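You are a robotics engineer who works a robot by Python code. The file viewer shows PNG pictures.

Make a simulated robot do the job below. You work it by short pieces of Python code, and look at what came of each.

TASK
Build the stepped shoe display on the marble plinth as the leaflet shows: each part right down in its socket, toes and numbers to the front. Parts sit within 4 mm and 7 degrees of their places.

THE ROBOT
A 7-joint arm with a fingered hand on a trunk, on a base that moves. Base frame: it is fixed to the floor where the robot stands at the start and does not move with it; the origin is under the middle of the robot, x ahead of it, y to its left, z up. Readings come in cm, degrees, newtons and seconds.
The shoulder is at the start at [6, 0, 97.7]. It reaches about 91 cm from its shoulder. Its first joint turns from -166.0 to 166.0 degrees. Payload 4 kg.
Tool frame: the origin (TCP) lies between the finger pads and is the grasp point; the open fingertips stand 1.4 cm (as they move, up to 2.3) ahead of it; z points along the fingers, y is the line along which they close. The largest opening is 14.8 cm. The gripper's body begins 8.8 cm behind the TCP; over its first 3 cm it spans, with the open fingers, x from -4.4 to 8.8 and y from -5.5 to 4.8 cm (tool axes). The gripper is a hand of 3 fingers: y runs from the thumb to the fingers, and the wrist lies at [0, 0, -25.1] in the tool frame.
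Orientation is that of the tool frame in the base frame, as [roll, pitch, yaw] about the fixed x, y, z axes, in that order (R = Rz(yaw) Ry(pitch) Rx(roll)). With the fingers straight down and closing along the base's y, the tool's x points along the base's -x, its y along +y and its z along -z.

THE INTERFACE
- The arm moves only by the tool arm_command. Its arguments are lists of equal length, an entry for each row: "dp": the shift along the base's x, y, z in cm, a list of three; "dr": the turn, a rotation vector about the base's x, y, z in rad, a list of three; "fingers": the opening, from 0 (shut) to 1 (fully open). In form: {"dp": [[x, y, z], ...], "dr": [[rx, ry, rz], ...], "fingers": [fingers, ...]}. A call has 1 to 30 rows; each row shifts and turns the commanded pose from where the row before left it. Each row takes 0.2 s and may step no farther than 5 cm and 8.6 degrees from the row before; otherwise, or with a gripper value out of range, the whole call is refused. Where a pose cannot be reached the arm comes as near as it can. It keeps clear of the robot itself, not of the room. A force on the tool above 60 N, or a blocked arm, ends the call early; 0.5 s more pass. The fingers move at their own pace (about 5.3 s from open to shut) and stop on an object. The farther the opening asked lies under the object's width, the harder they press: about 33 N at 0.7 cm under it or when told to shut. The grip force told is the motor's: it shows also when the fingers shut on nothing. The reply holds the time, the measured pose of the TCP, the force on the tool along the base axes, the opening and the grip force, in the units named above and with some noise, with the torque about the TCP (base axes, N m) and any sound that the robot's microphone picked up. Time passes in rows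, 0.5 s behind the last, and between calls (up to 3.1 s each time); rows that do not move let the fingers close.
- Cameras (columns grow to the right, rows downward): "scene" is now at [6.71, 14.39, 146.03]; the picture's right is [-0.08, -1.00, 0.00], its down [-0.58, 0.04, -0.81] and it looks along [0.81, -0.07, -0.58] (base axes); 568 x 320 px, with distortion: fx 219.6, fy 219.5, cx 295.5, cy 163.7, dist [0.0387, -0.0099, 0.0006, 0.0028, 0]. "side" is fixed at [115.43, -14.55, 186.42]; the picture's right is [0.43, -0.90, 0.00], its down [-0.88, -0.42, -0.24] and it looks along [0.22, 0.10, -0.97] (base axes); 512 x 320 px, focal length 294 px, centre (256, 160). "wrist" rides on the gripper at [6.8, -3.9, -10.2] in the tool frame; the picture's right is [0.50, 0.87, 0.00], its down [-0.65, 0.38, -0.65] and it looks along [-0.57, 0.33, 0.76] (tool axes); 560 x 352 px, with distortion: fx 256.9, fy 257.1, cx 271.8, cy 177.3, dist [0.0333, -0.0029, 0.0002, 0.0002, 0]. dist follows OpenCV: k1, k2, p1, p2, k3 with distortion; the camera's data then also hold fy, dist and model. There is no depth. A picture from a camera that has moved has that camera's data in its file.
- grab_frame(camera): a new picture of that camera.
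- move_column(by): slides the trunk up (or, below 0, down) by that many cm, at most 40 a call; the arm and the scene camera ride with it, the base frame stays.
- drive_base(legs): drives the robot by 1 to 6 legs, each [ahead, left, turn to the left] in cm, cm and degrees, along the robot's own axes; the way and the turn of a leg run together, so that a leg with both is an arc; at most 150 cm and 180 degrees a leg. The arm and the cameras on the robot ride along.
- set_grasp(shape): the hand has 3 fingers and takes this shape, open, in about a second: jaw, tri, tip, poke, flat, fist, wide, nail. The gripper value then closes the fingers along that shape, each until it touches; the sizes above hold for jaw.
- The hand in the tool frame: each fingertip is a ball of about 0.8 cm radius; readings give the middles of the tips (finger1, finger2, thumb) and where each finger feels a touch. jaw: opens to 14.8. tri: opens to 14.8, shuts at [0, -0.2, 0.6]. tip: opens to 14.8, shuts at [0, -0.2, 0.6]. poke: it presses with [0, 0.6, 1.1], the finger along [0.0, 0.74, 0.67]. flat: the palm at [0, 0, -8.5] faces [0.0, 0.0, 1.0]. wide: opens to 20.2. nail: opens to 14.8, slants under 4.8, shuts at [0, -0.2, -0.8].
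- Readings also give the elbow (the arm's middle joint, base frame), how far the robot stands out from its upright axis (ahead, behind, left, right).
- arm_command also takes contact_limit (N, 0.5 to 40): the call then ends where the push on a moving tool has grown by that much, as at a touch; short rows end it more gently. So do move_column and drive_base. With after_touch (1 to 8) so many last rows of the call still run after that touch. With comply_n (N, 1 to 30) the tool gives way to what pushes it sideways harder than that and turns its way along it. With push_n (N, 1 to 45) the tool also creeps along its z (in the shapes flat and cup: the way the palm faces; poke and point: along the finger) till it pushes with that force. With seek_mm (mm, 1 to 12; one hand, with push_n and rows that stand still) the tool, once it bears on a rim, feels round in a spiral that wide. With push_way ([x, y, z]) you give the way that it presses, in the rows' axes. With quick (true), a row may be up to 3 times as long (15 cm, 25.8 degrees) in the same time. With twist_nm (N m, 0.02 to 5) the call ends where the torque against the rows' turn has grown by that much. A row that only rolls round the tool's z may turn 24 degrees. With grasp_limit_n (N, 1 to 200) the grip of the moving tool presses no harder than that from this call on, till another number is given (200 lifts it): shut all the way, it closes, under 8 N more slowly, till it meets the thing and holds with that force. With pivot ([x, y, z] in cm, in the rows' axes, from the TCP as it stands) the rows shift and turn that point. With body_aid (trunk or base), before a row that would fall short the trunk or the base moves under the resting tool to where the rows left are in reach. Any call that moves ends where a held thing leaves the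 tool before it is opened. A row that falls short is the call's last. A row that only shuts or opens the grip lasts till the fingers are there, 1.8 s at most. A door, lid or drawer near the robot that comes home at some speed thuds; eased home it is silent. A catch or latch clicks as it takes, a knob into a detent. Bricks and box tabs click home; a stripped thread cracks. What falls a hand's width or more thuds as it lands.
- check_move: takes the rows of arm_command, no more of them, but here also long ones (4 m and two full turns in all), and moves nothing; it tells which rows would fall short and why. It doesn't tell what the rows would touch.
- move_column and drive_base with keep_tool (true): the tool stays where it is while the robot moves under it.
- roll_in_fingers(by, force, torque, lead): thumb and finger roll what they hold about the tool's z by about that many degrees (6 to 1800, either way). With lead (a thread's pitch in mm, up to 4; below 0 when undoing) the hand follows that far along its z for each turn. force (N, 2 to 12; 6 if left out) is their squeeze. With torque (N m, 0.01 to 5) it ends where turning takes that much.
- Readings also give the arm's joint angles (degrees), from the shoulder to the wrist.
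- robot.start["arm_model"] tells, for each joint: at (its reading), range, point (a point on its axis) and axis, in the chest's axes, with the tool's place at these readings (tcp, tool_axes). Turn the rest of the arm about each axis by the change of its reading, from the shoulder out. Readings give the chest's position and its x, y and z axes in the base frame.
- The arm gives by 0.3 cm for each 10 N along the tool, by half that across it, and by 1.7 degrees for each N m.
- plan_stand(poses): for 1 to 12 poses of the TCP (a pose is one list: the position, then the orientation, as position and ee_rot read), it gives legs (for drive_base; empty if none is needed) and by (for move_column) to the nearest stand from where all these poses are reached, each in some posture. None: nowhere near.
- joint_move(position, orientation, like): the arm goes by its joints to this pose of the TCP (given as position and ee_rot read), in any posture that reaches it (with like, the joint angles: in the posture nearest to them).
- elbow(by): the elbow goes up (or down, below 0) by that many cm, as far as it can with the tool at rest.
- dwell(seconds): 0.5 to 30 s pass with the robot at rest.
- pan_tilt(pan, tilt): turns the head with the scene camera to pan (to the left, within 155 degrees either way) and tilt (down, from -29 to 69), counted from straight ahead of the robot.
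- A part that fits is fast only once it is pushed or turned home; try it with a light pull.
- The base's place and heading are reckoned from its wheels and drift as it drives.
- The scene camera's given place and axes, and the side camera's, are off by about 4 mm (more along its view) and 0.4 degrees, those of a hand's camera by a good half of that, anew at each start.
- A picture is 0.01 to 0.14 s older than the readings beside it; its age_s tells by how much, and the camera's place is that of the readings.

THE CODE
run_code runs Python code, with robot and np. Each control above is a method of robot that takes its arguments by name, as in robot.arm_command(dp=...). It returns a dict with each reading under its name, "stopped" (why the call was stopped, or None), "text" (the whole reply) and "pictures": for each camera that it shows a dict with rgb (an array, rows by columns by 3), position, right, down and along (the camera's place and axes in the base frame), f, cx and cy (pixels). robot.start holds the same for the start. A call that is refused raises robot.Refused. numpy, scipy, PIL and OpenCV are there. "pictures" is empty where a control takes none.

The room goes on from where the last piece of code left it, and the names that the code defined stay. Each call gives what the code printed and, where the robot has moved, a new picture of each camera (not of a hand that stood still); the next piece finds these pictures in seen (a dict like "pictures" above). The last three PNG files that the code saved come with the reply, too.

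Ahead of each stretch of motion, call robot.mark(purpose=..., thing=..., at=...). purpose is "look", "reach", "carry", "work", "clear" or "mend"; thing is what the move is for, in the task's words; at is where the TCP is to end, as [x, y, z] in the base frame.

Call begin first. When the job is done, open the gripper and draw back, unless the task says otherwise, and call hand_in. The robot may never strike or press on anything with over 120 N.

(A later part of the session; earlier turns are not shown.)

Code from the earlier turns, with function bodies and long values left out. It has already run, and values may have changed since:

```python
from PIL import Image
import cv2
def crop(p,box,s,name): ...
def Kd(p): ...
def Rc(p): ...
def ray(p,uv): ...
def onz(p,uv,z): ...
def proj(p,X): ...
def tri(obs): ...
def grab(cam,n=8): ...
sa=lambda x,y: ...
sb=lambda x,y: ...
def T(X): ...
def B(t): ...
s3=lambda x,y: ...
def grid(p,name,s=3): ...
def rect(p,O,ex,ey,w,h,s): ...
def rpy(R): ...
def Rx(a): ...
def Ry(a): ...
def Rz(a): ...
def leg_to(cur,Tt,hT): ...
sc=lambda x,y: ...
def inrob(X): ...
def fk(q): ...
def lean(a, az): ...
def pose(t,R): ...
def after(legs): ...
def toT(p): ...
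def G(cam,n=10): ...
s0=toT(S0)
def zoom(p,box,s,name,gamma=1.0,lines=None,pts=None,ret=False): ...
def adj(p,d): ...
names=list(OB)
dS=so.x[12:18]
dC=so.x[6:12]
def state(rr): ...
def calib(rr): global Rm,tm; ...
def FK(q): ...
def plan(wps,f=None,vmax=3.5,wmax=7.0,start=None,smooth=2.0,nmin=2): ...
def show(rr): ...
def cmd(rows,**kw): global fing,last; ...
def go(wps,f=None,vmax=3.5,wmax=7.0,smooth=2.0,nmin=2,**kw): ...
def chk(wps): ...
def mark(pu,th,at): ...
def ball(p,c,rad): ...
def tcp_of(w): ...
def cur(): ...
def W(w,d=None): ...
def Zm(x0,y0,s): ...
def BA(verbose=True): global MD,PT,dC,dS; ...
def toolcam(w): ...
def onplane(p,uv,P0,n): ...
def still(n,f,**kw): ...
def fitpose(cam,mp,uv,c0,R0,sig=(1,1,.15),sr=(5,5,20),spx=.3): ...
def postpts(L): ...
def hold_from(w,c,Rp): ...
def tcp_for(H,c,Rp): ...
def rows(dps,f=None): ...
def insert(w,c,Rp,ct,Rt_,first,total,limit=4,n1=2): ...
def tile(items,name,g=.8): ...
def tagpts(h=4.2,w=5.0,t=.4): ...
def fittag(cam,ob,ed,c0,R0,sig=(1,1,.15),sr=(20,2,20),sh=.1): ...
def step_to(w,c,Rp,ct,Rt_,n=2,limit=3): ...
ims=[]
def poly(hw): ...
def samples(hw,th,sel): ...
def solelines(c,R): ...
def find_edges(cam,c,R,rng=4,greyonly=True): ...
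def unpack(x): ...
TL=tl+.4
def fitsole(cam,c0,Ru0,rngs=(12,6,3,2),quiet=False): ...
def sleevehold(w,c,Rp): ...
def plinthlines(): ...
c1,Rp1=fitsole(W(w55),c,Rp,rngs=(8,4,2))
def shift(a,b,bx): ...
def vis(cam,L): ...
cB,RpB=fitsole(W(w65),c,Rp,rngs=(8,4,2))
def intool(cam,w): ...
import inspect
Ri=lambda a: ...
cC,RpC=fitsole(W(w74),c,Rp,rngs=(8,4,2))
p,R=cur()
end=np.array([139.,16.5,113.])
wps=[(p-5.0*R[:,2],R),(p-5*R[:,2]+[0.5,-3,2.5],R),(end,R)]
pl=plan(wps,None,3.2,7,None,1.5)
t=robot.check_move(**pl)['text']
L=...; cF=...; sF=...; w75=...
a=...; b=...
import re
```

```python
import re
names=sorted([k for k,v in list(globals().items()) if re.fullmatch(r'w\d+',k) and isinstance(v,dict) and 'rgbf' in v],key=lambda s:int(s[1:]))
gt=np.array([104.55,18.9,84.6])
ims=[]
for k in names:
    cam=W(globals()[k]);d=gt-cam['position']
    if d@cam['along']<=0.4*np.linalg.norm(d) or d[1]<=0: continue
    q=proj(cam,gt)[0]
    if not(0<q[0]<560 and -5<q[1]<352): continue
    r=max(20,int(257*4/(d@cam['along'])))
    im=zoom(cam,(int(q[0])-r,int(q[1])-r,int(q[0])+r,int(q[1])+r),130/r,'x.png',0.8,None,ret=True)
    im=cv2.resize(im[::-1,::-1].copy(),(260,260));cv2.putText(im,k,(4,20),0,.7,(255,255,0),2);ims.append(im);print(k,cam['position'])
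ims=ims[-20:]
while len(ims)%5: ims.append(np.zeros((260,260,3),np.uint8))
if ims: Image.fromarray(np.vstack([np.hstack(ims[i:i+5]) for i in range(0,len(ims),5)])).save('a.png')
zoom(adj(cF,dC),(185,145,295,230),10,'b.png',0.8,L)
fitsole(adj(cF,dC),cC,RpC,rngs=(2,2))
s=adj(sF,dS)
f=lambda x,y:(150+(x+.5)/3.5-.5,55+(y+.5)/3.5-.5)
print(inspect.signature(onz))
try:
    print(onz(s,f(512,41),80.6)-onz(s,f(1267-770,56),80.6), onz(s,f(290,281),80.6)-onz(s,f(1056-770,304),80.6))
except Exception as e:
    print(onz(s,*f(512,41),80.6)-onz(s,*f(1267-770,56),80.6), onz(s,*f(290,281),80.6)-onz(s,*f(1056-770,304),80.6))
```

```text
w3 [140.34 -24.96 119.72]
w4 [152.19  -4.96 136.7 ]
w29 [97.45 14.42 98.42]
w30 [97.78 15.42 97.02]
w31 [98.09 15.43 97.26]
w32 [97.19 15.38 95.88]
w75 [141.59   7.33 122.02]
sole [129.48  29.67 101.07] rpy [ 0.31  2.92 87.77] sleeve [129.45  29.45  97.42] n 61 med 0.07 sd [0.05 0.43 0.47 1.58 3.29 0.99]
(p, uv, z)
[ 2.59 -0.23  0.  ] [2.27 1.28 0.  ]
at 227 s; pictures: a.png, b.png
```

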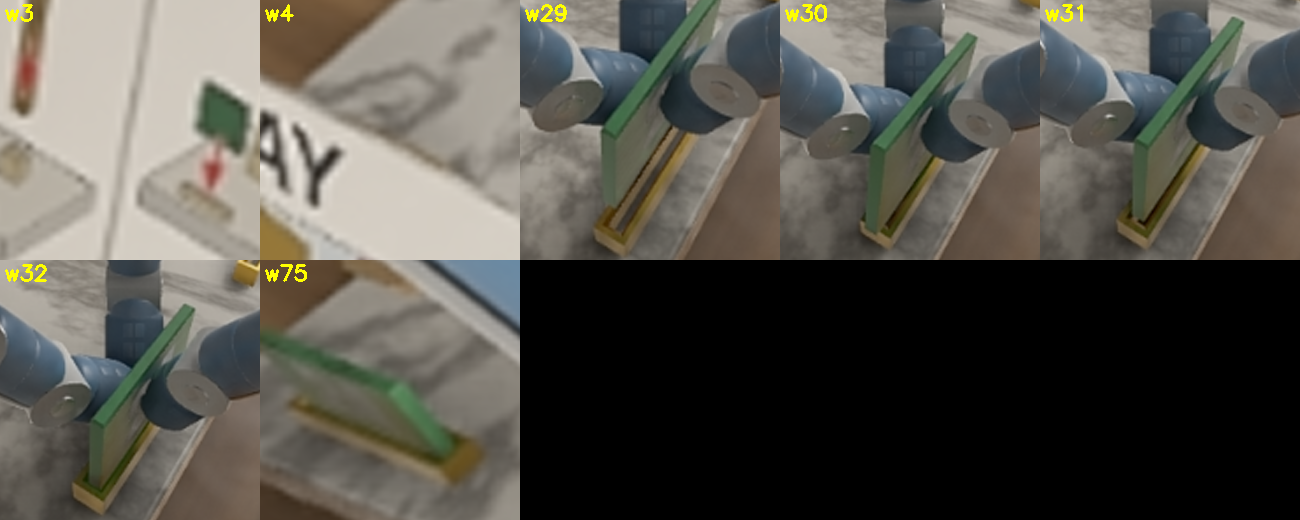

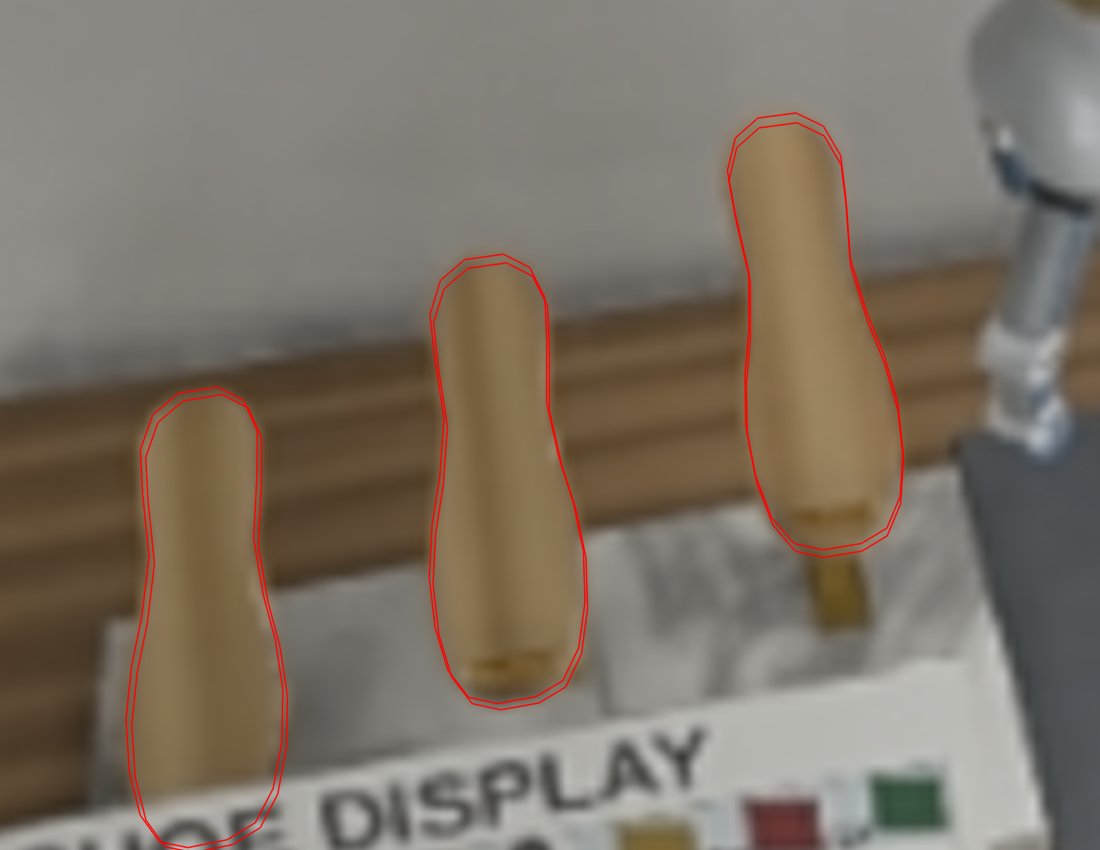

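```python
for k in names:
    n=int(k[1:])
    if n<=45:
        p_,R_=tcp_of(globals()[k]);print(k,p_,'x',R_[:,0],'y',R_[:,1])
def sheet(ks,name,s=1.0,nc=3):
    ims=[]
    for k in ks:
        im=zoom(globals()[k],(0,0,560,352),s,'x.png',0.7,None,ret=True);cv2.putText(im,k,(4,20),0,.7,(255,255,0),2);ims.append(im)
    while len(ims)%nc: ims.append(np.zeros_like(ims[0]))
    Image.fromarray(np.vstack([np.hstack(ims[i:i+nc]) for i in range(0,len(ims),nc)])).save(name)
sheet([k for k in names if 24<=int(k[1:])<=32],'a.png')
sheet([k for k in names if 33<=int(k[1:])<=41],'b.png')
sheet([k for k in names if 3<=int(k[1:])<=11],'c.png')
```

```text
w3 [136.29 -17.98 109.53] x [-0.03 -1.    0.  ] y [-1.    0.03  0.  ]
w4 [148.15   2.01 126.51] x [-0.04 -1.    0.  ] y [-1.    0.04  0.  ]
w5 [162.64  12.41  98.07] x [-1.    0.04  0.  ] y [0.04 0.99 0.15]
w6 [162.52  12.32  86.62] x [-1.    0.04  0.  ] y [0.04 0.99 0.16]
w7 [162.52  12.32  86.61] x [-1.    0.04  0.  ] y [0.04 0.99 0.16]
w8 [162.51  12.33  86.62] x [-1.    0.04  0.  ] y [0.04 0.99 0.16]
w9 [162.47  12.18  86.41] x [-0.67  0.73  0.1 ] y [0.74 0.67 0.04]
w10 [162.47  12.18  86.37] x [-0.67  0.73  0.1 ] y [0.74 0.68 0.04]
w11 [162.47  12.18  86.37] x [-0.67  0.73  0.1 ] y [0.74 0.68 0.04]
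w12 [162.52  12.11  87.15] x [-0.68  0.73  0.1 ] y [0.74 0.68 0.04]
w13 [116.93  30.15  93.96] x [-0.68  0.73  0.1 ] y [0.74 0.68 0.04]
w14 [104.52  29.76  91.23] x [-0.67  0.74  0.08] y [0.74 0.67 0.04]
w15 [104.53  29.63  87.85] x [-0.67  0.74  0.08] y [0.74 0.67 0.03]
w16 [163.53  34.19  96.  ] x [-0.68  0.73  0.03] y [0.73 0.68 0.08]
w17 [163.48  34.09  90.86] x [-0.68  0.73  0.03] y [0.73 0.68 0.08]
w18 [163.48  34.09  90.85] x [-0.68  0.73  0.03] y [0.73 0.68 0.08]
w19 [117.04  29.28  95.97] x [-0.7   0.71  0.02] y [0.71 0.7  0.08]
w20 [117.    29.68  92.23] x [-0.68  0.73  0.01] y [0.73 0.68 0.06]
w21 [162.82  23.16 101.32] x [-0.68  0.73 -0.  ] y [0.73 0.68 0.  ]
w22 [163.    23.21  95.94] x [-0.67  0.74 -0.  ] y [ 0.74  0.67 -0.  ]
w23 [163.01  23.2   95.94] x [-0.67  0.74 -0.  ] y [ 0.74  0.67 -0.  ]
w24 [129.65  29.12 101.17] x [-0.7   0.72 -0.  ] y [ 0.72  0.7  -0.  ]
w25 [129.55  29.37  97.46] x [-0.69  0.72  0.01] y [ 0.72  0.69 -0.01]
w26 [171.58  23.25  88.46] x [-1.    0.05  0.01] y [ 0.05  1.   -0.  ]
w27 [171.66  23.19  84.35] x [-1.    0.04 -0.01] y [ 0.04  1.   -0.  ]
w28 [171.66  23.18  84.34] x [-1.    0.04 -0.01] y [ 0.04  1.   -0.  ]
w29 [104.36  18.62  88.25] x [-1.    0.   -0.01] y [ 0.  1. -0.]
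w30 [104.47  18.8   86.41] x [-1.    0.    0.01] y [ 0.    1.   -0.08]
w31 [104.81  18.82  86.67] x [-1.    0.    0.01] y [ 0.    1.   -0.08]
w32 [104.51  18.83  85.71] x [-1.   -0.01 -0.05] y [-0.    1.   -0.08]
w33 [171.99  34.03  88.16] x [-0.94  0.04 -0.34] y [0.01 1.   0.09]
w34 [172.1   34.11  84.43] x [-0.94  0.04 -0.35] y [0.01 0.99 0.1 ]
w35 [172.11  34.07  84.41] x [-0.94  0.04 -0.35] y [0.01 0.99 0.1 ]
w36 [171.27  33.61  91.55] x [-0.94  0.04 -0.35] y [0.01 0.99 0.1 ]
w37 [116.85  18.41  87.83] x [-0.94  0.01 -0.35] y [ 0.01  1.   -0.01]
w38 [117.06  18.63  86.77] x [-0.94  0.01 -0.34] y [ 0.01  1.   -0.01]
w39 [117.12  18.55  86.57] x [-0.94  0.01 -0.34] y [ 0.01  1.   -0.01]
w40 [117.14  18.53  85.82] x [-0.94  0.01 -0.34] y [ 0.01  1.   -0.01]
w41 [171.33  12.05  87.97] x [-1.    0.05 -0.  ] y [0.05 1.   0.  ]
w42 [171.09  12.05  84.49] x [-1.    0.04 -0.  ] y [0.04 1.   0.  ]
w43 [170.35  12.3   91.43] x [-1.    0.04 -0.  ] y [0.04 1.   0.  ]
w44 [129.32  18.62  87.85] x [-1.    0.02 -0.  ] y [ 0.02  1.   -0.05]
w45 [129.28  18.51  87.03] x [-1.    0.02  0.  ] y [ 0.02  1.   -0.08]
at 227 s; pictures: a.png, b.png, c.png
```

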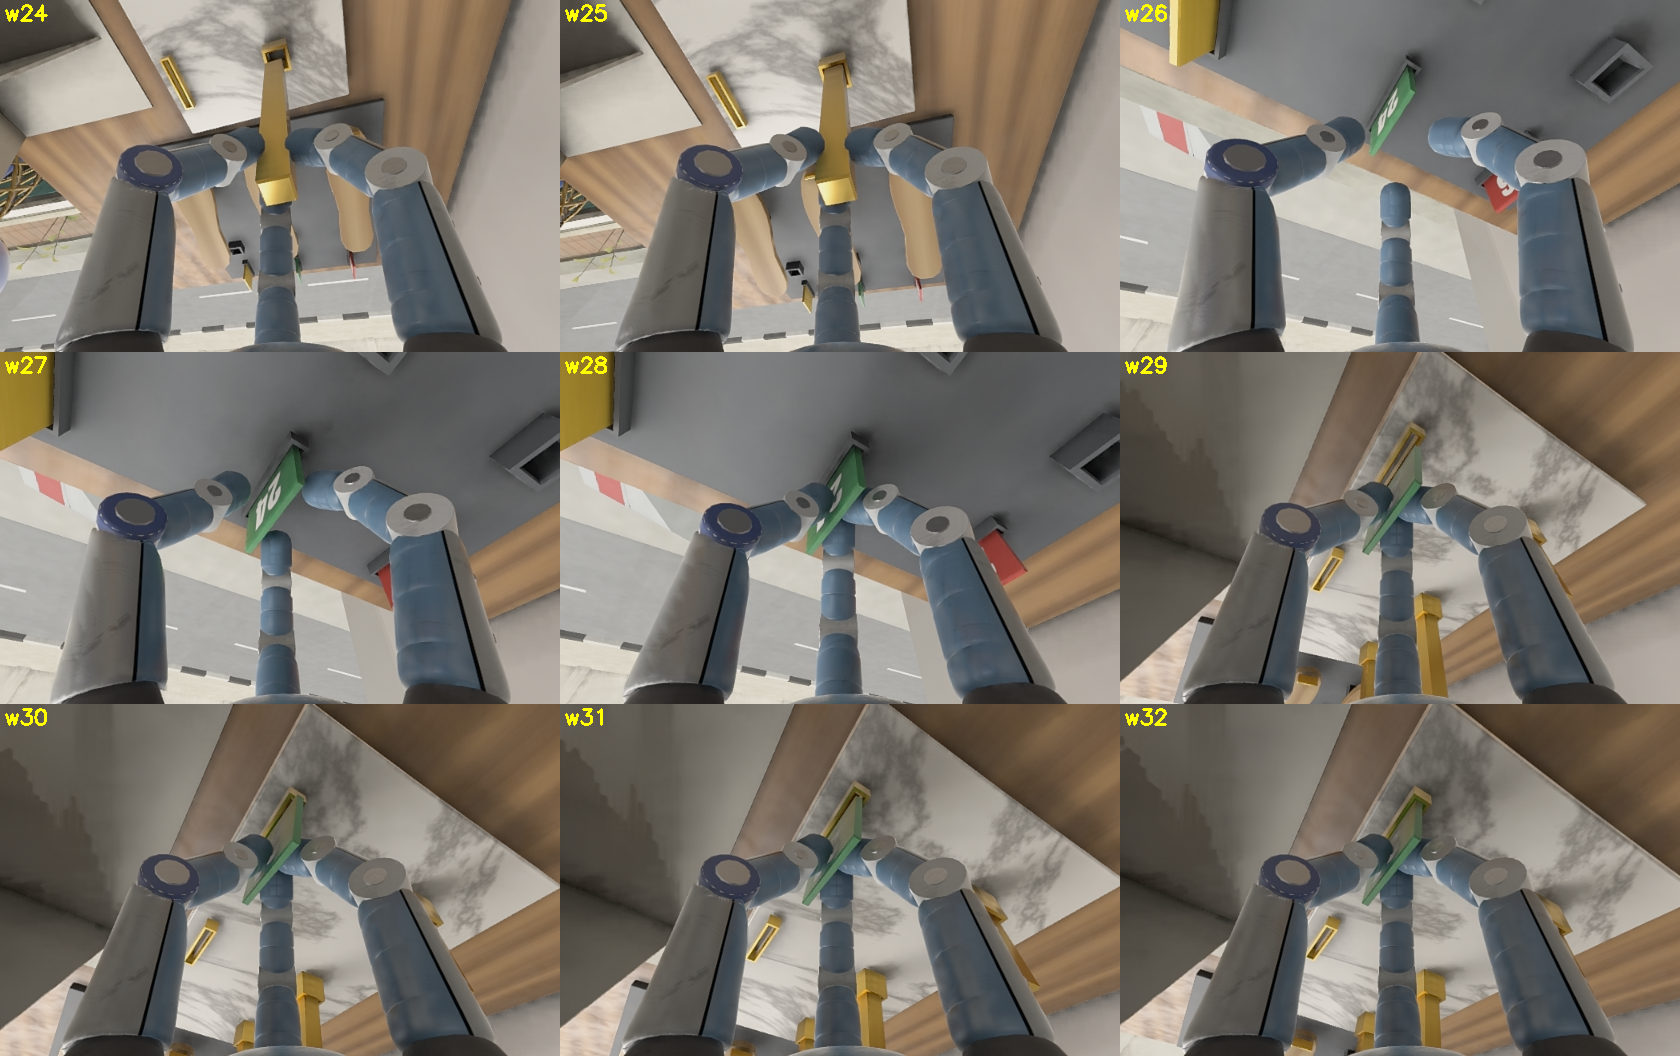

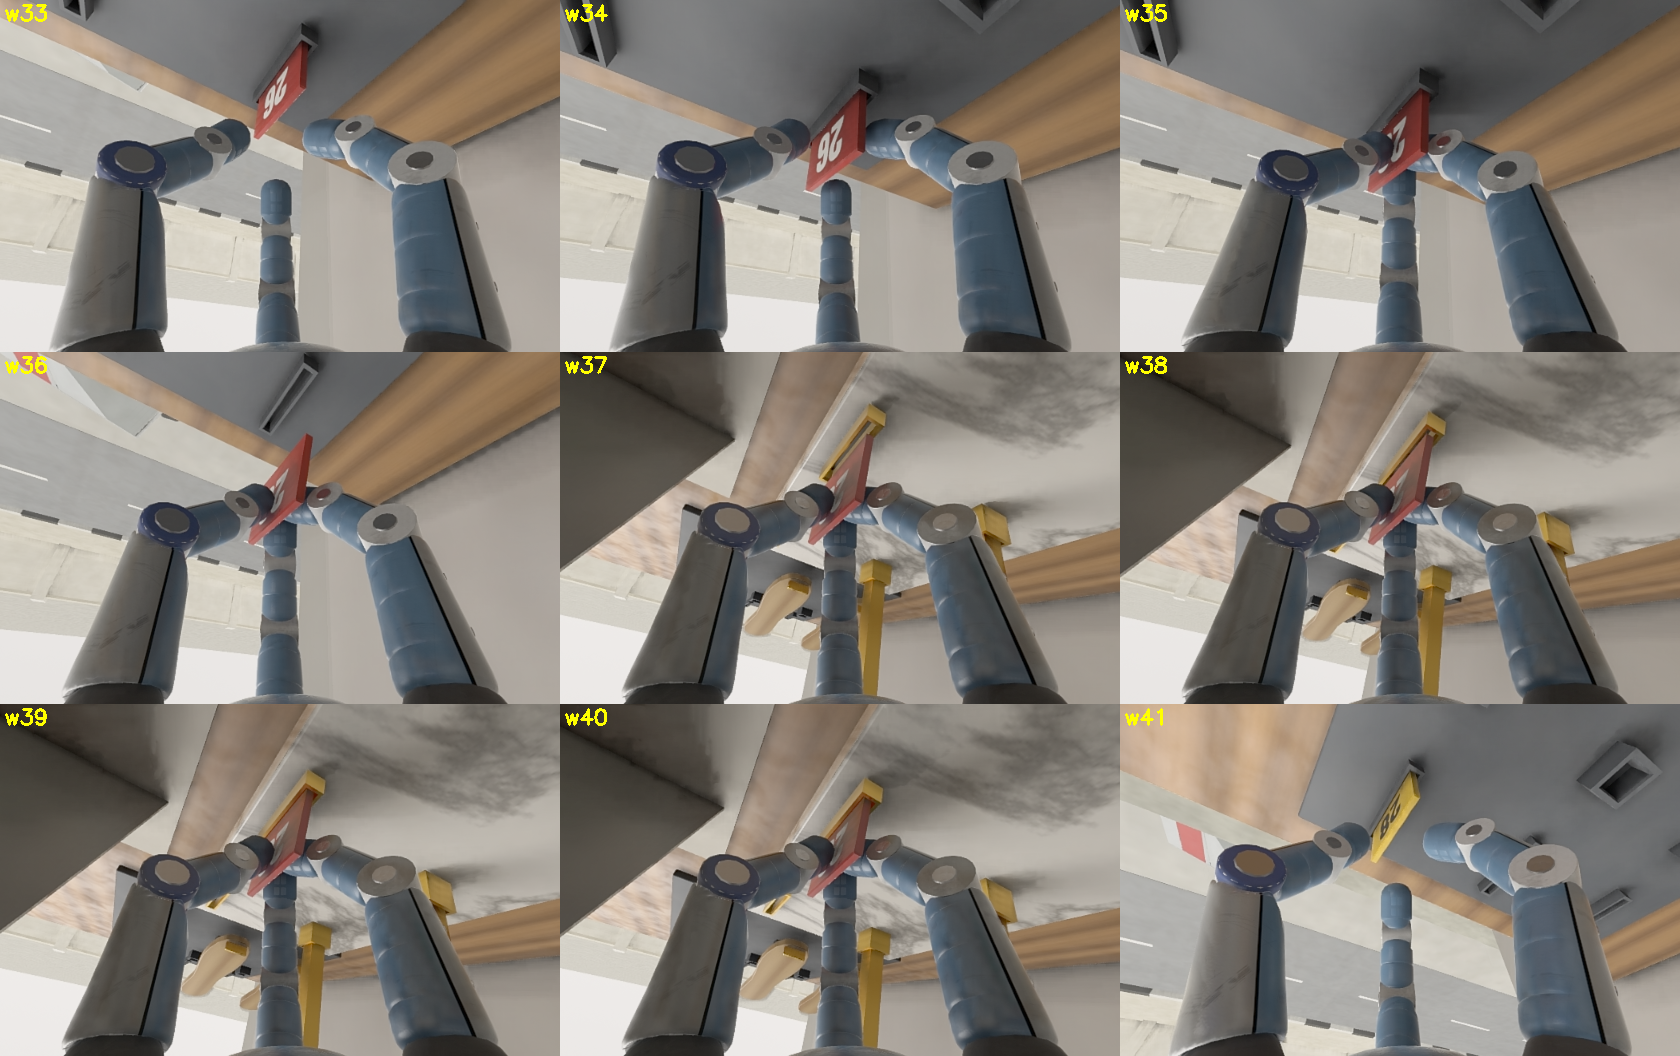

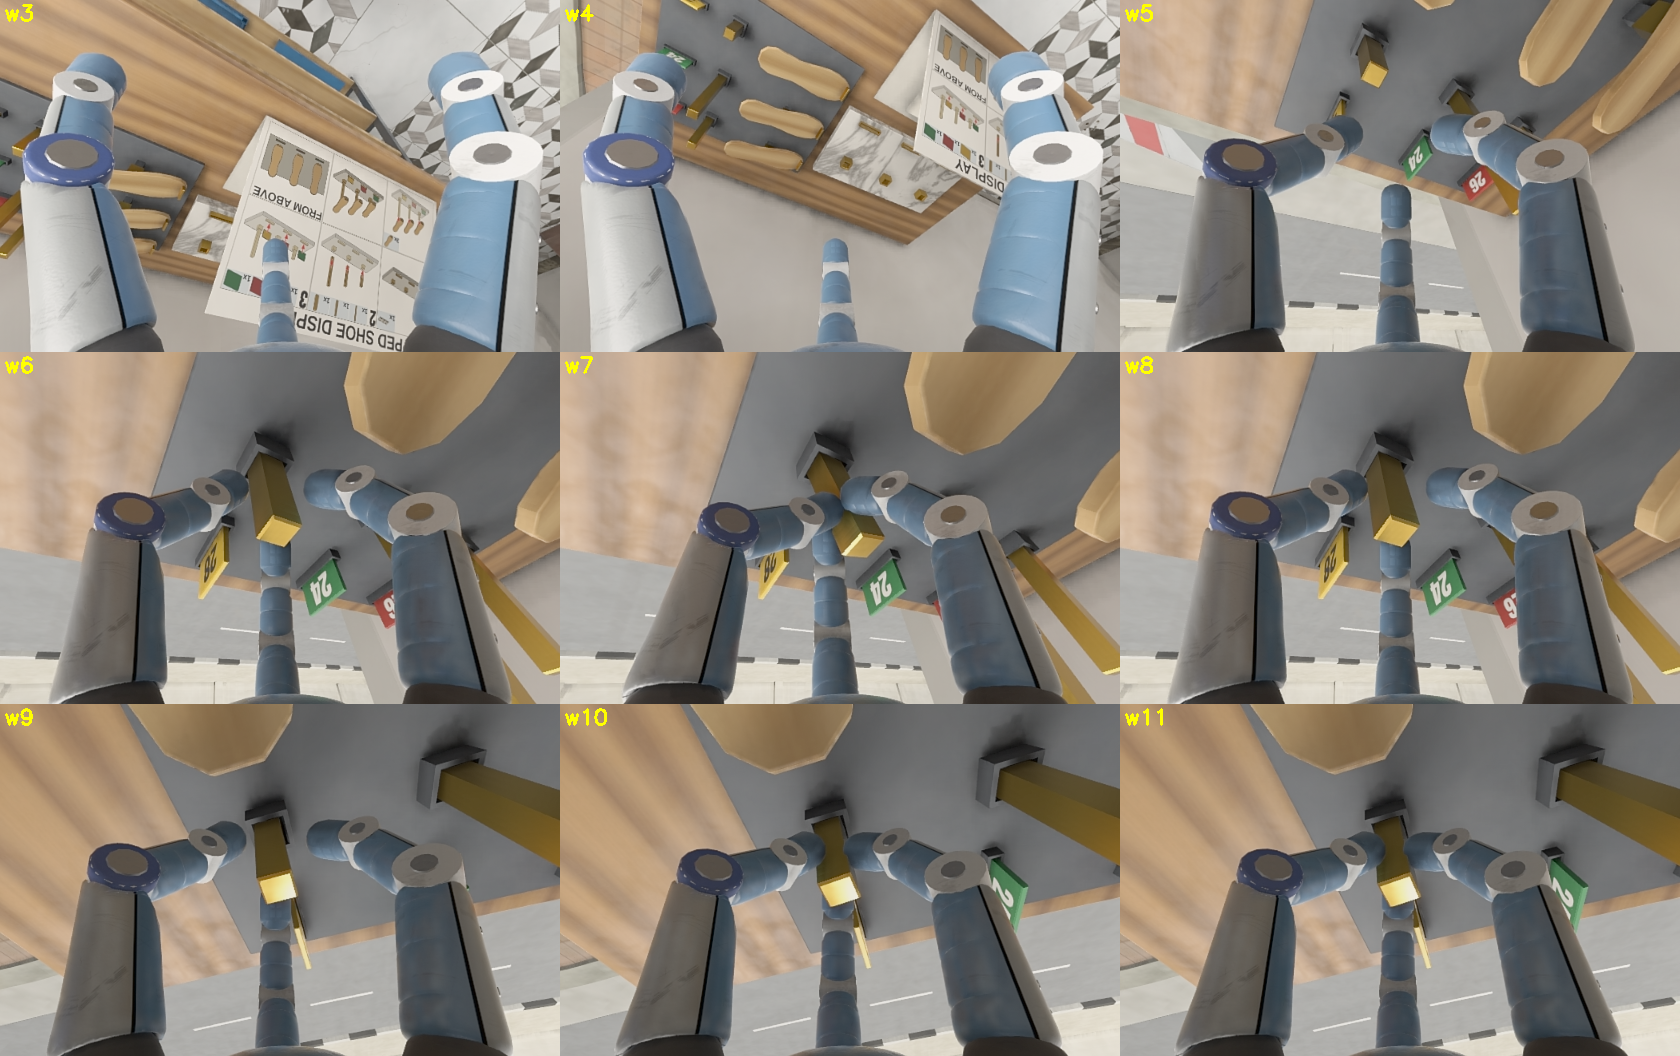

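Request:
hand_in()

```text
Handed in.
```

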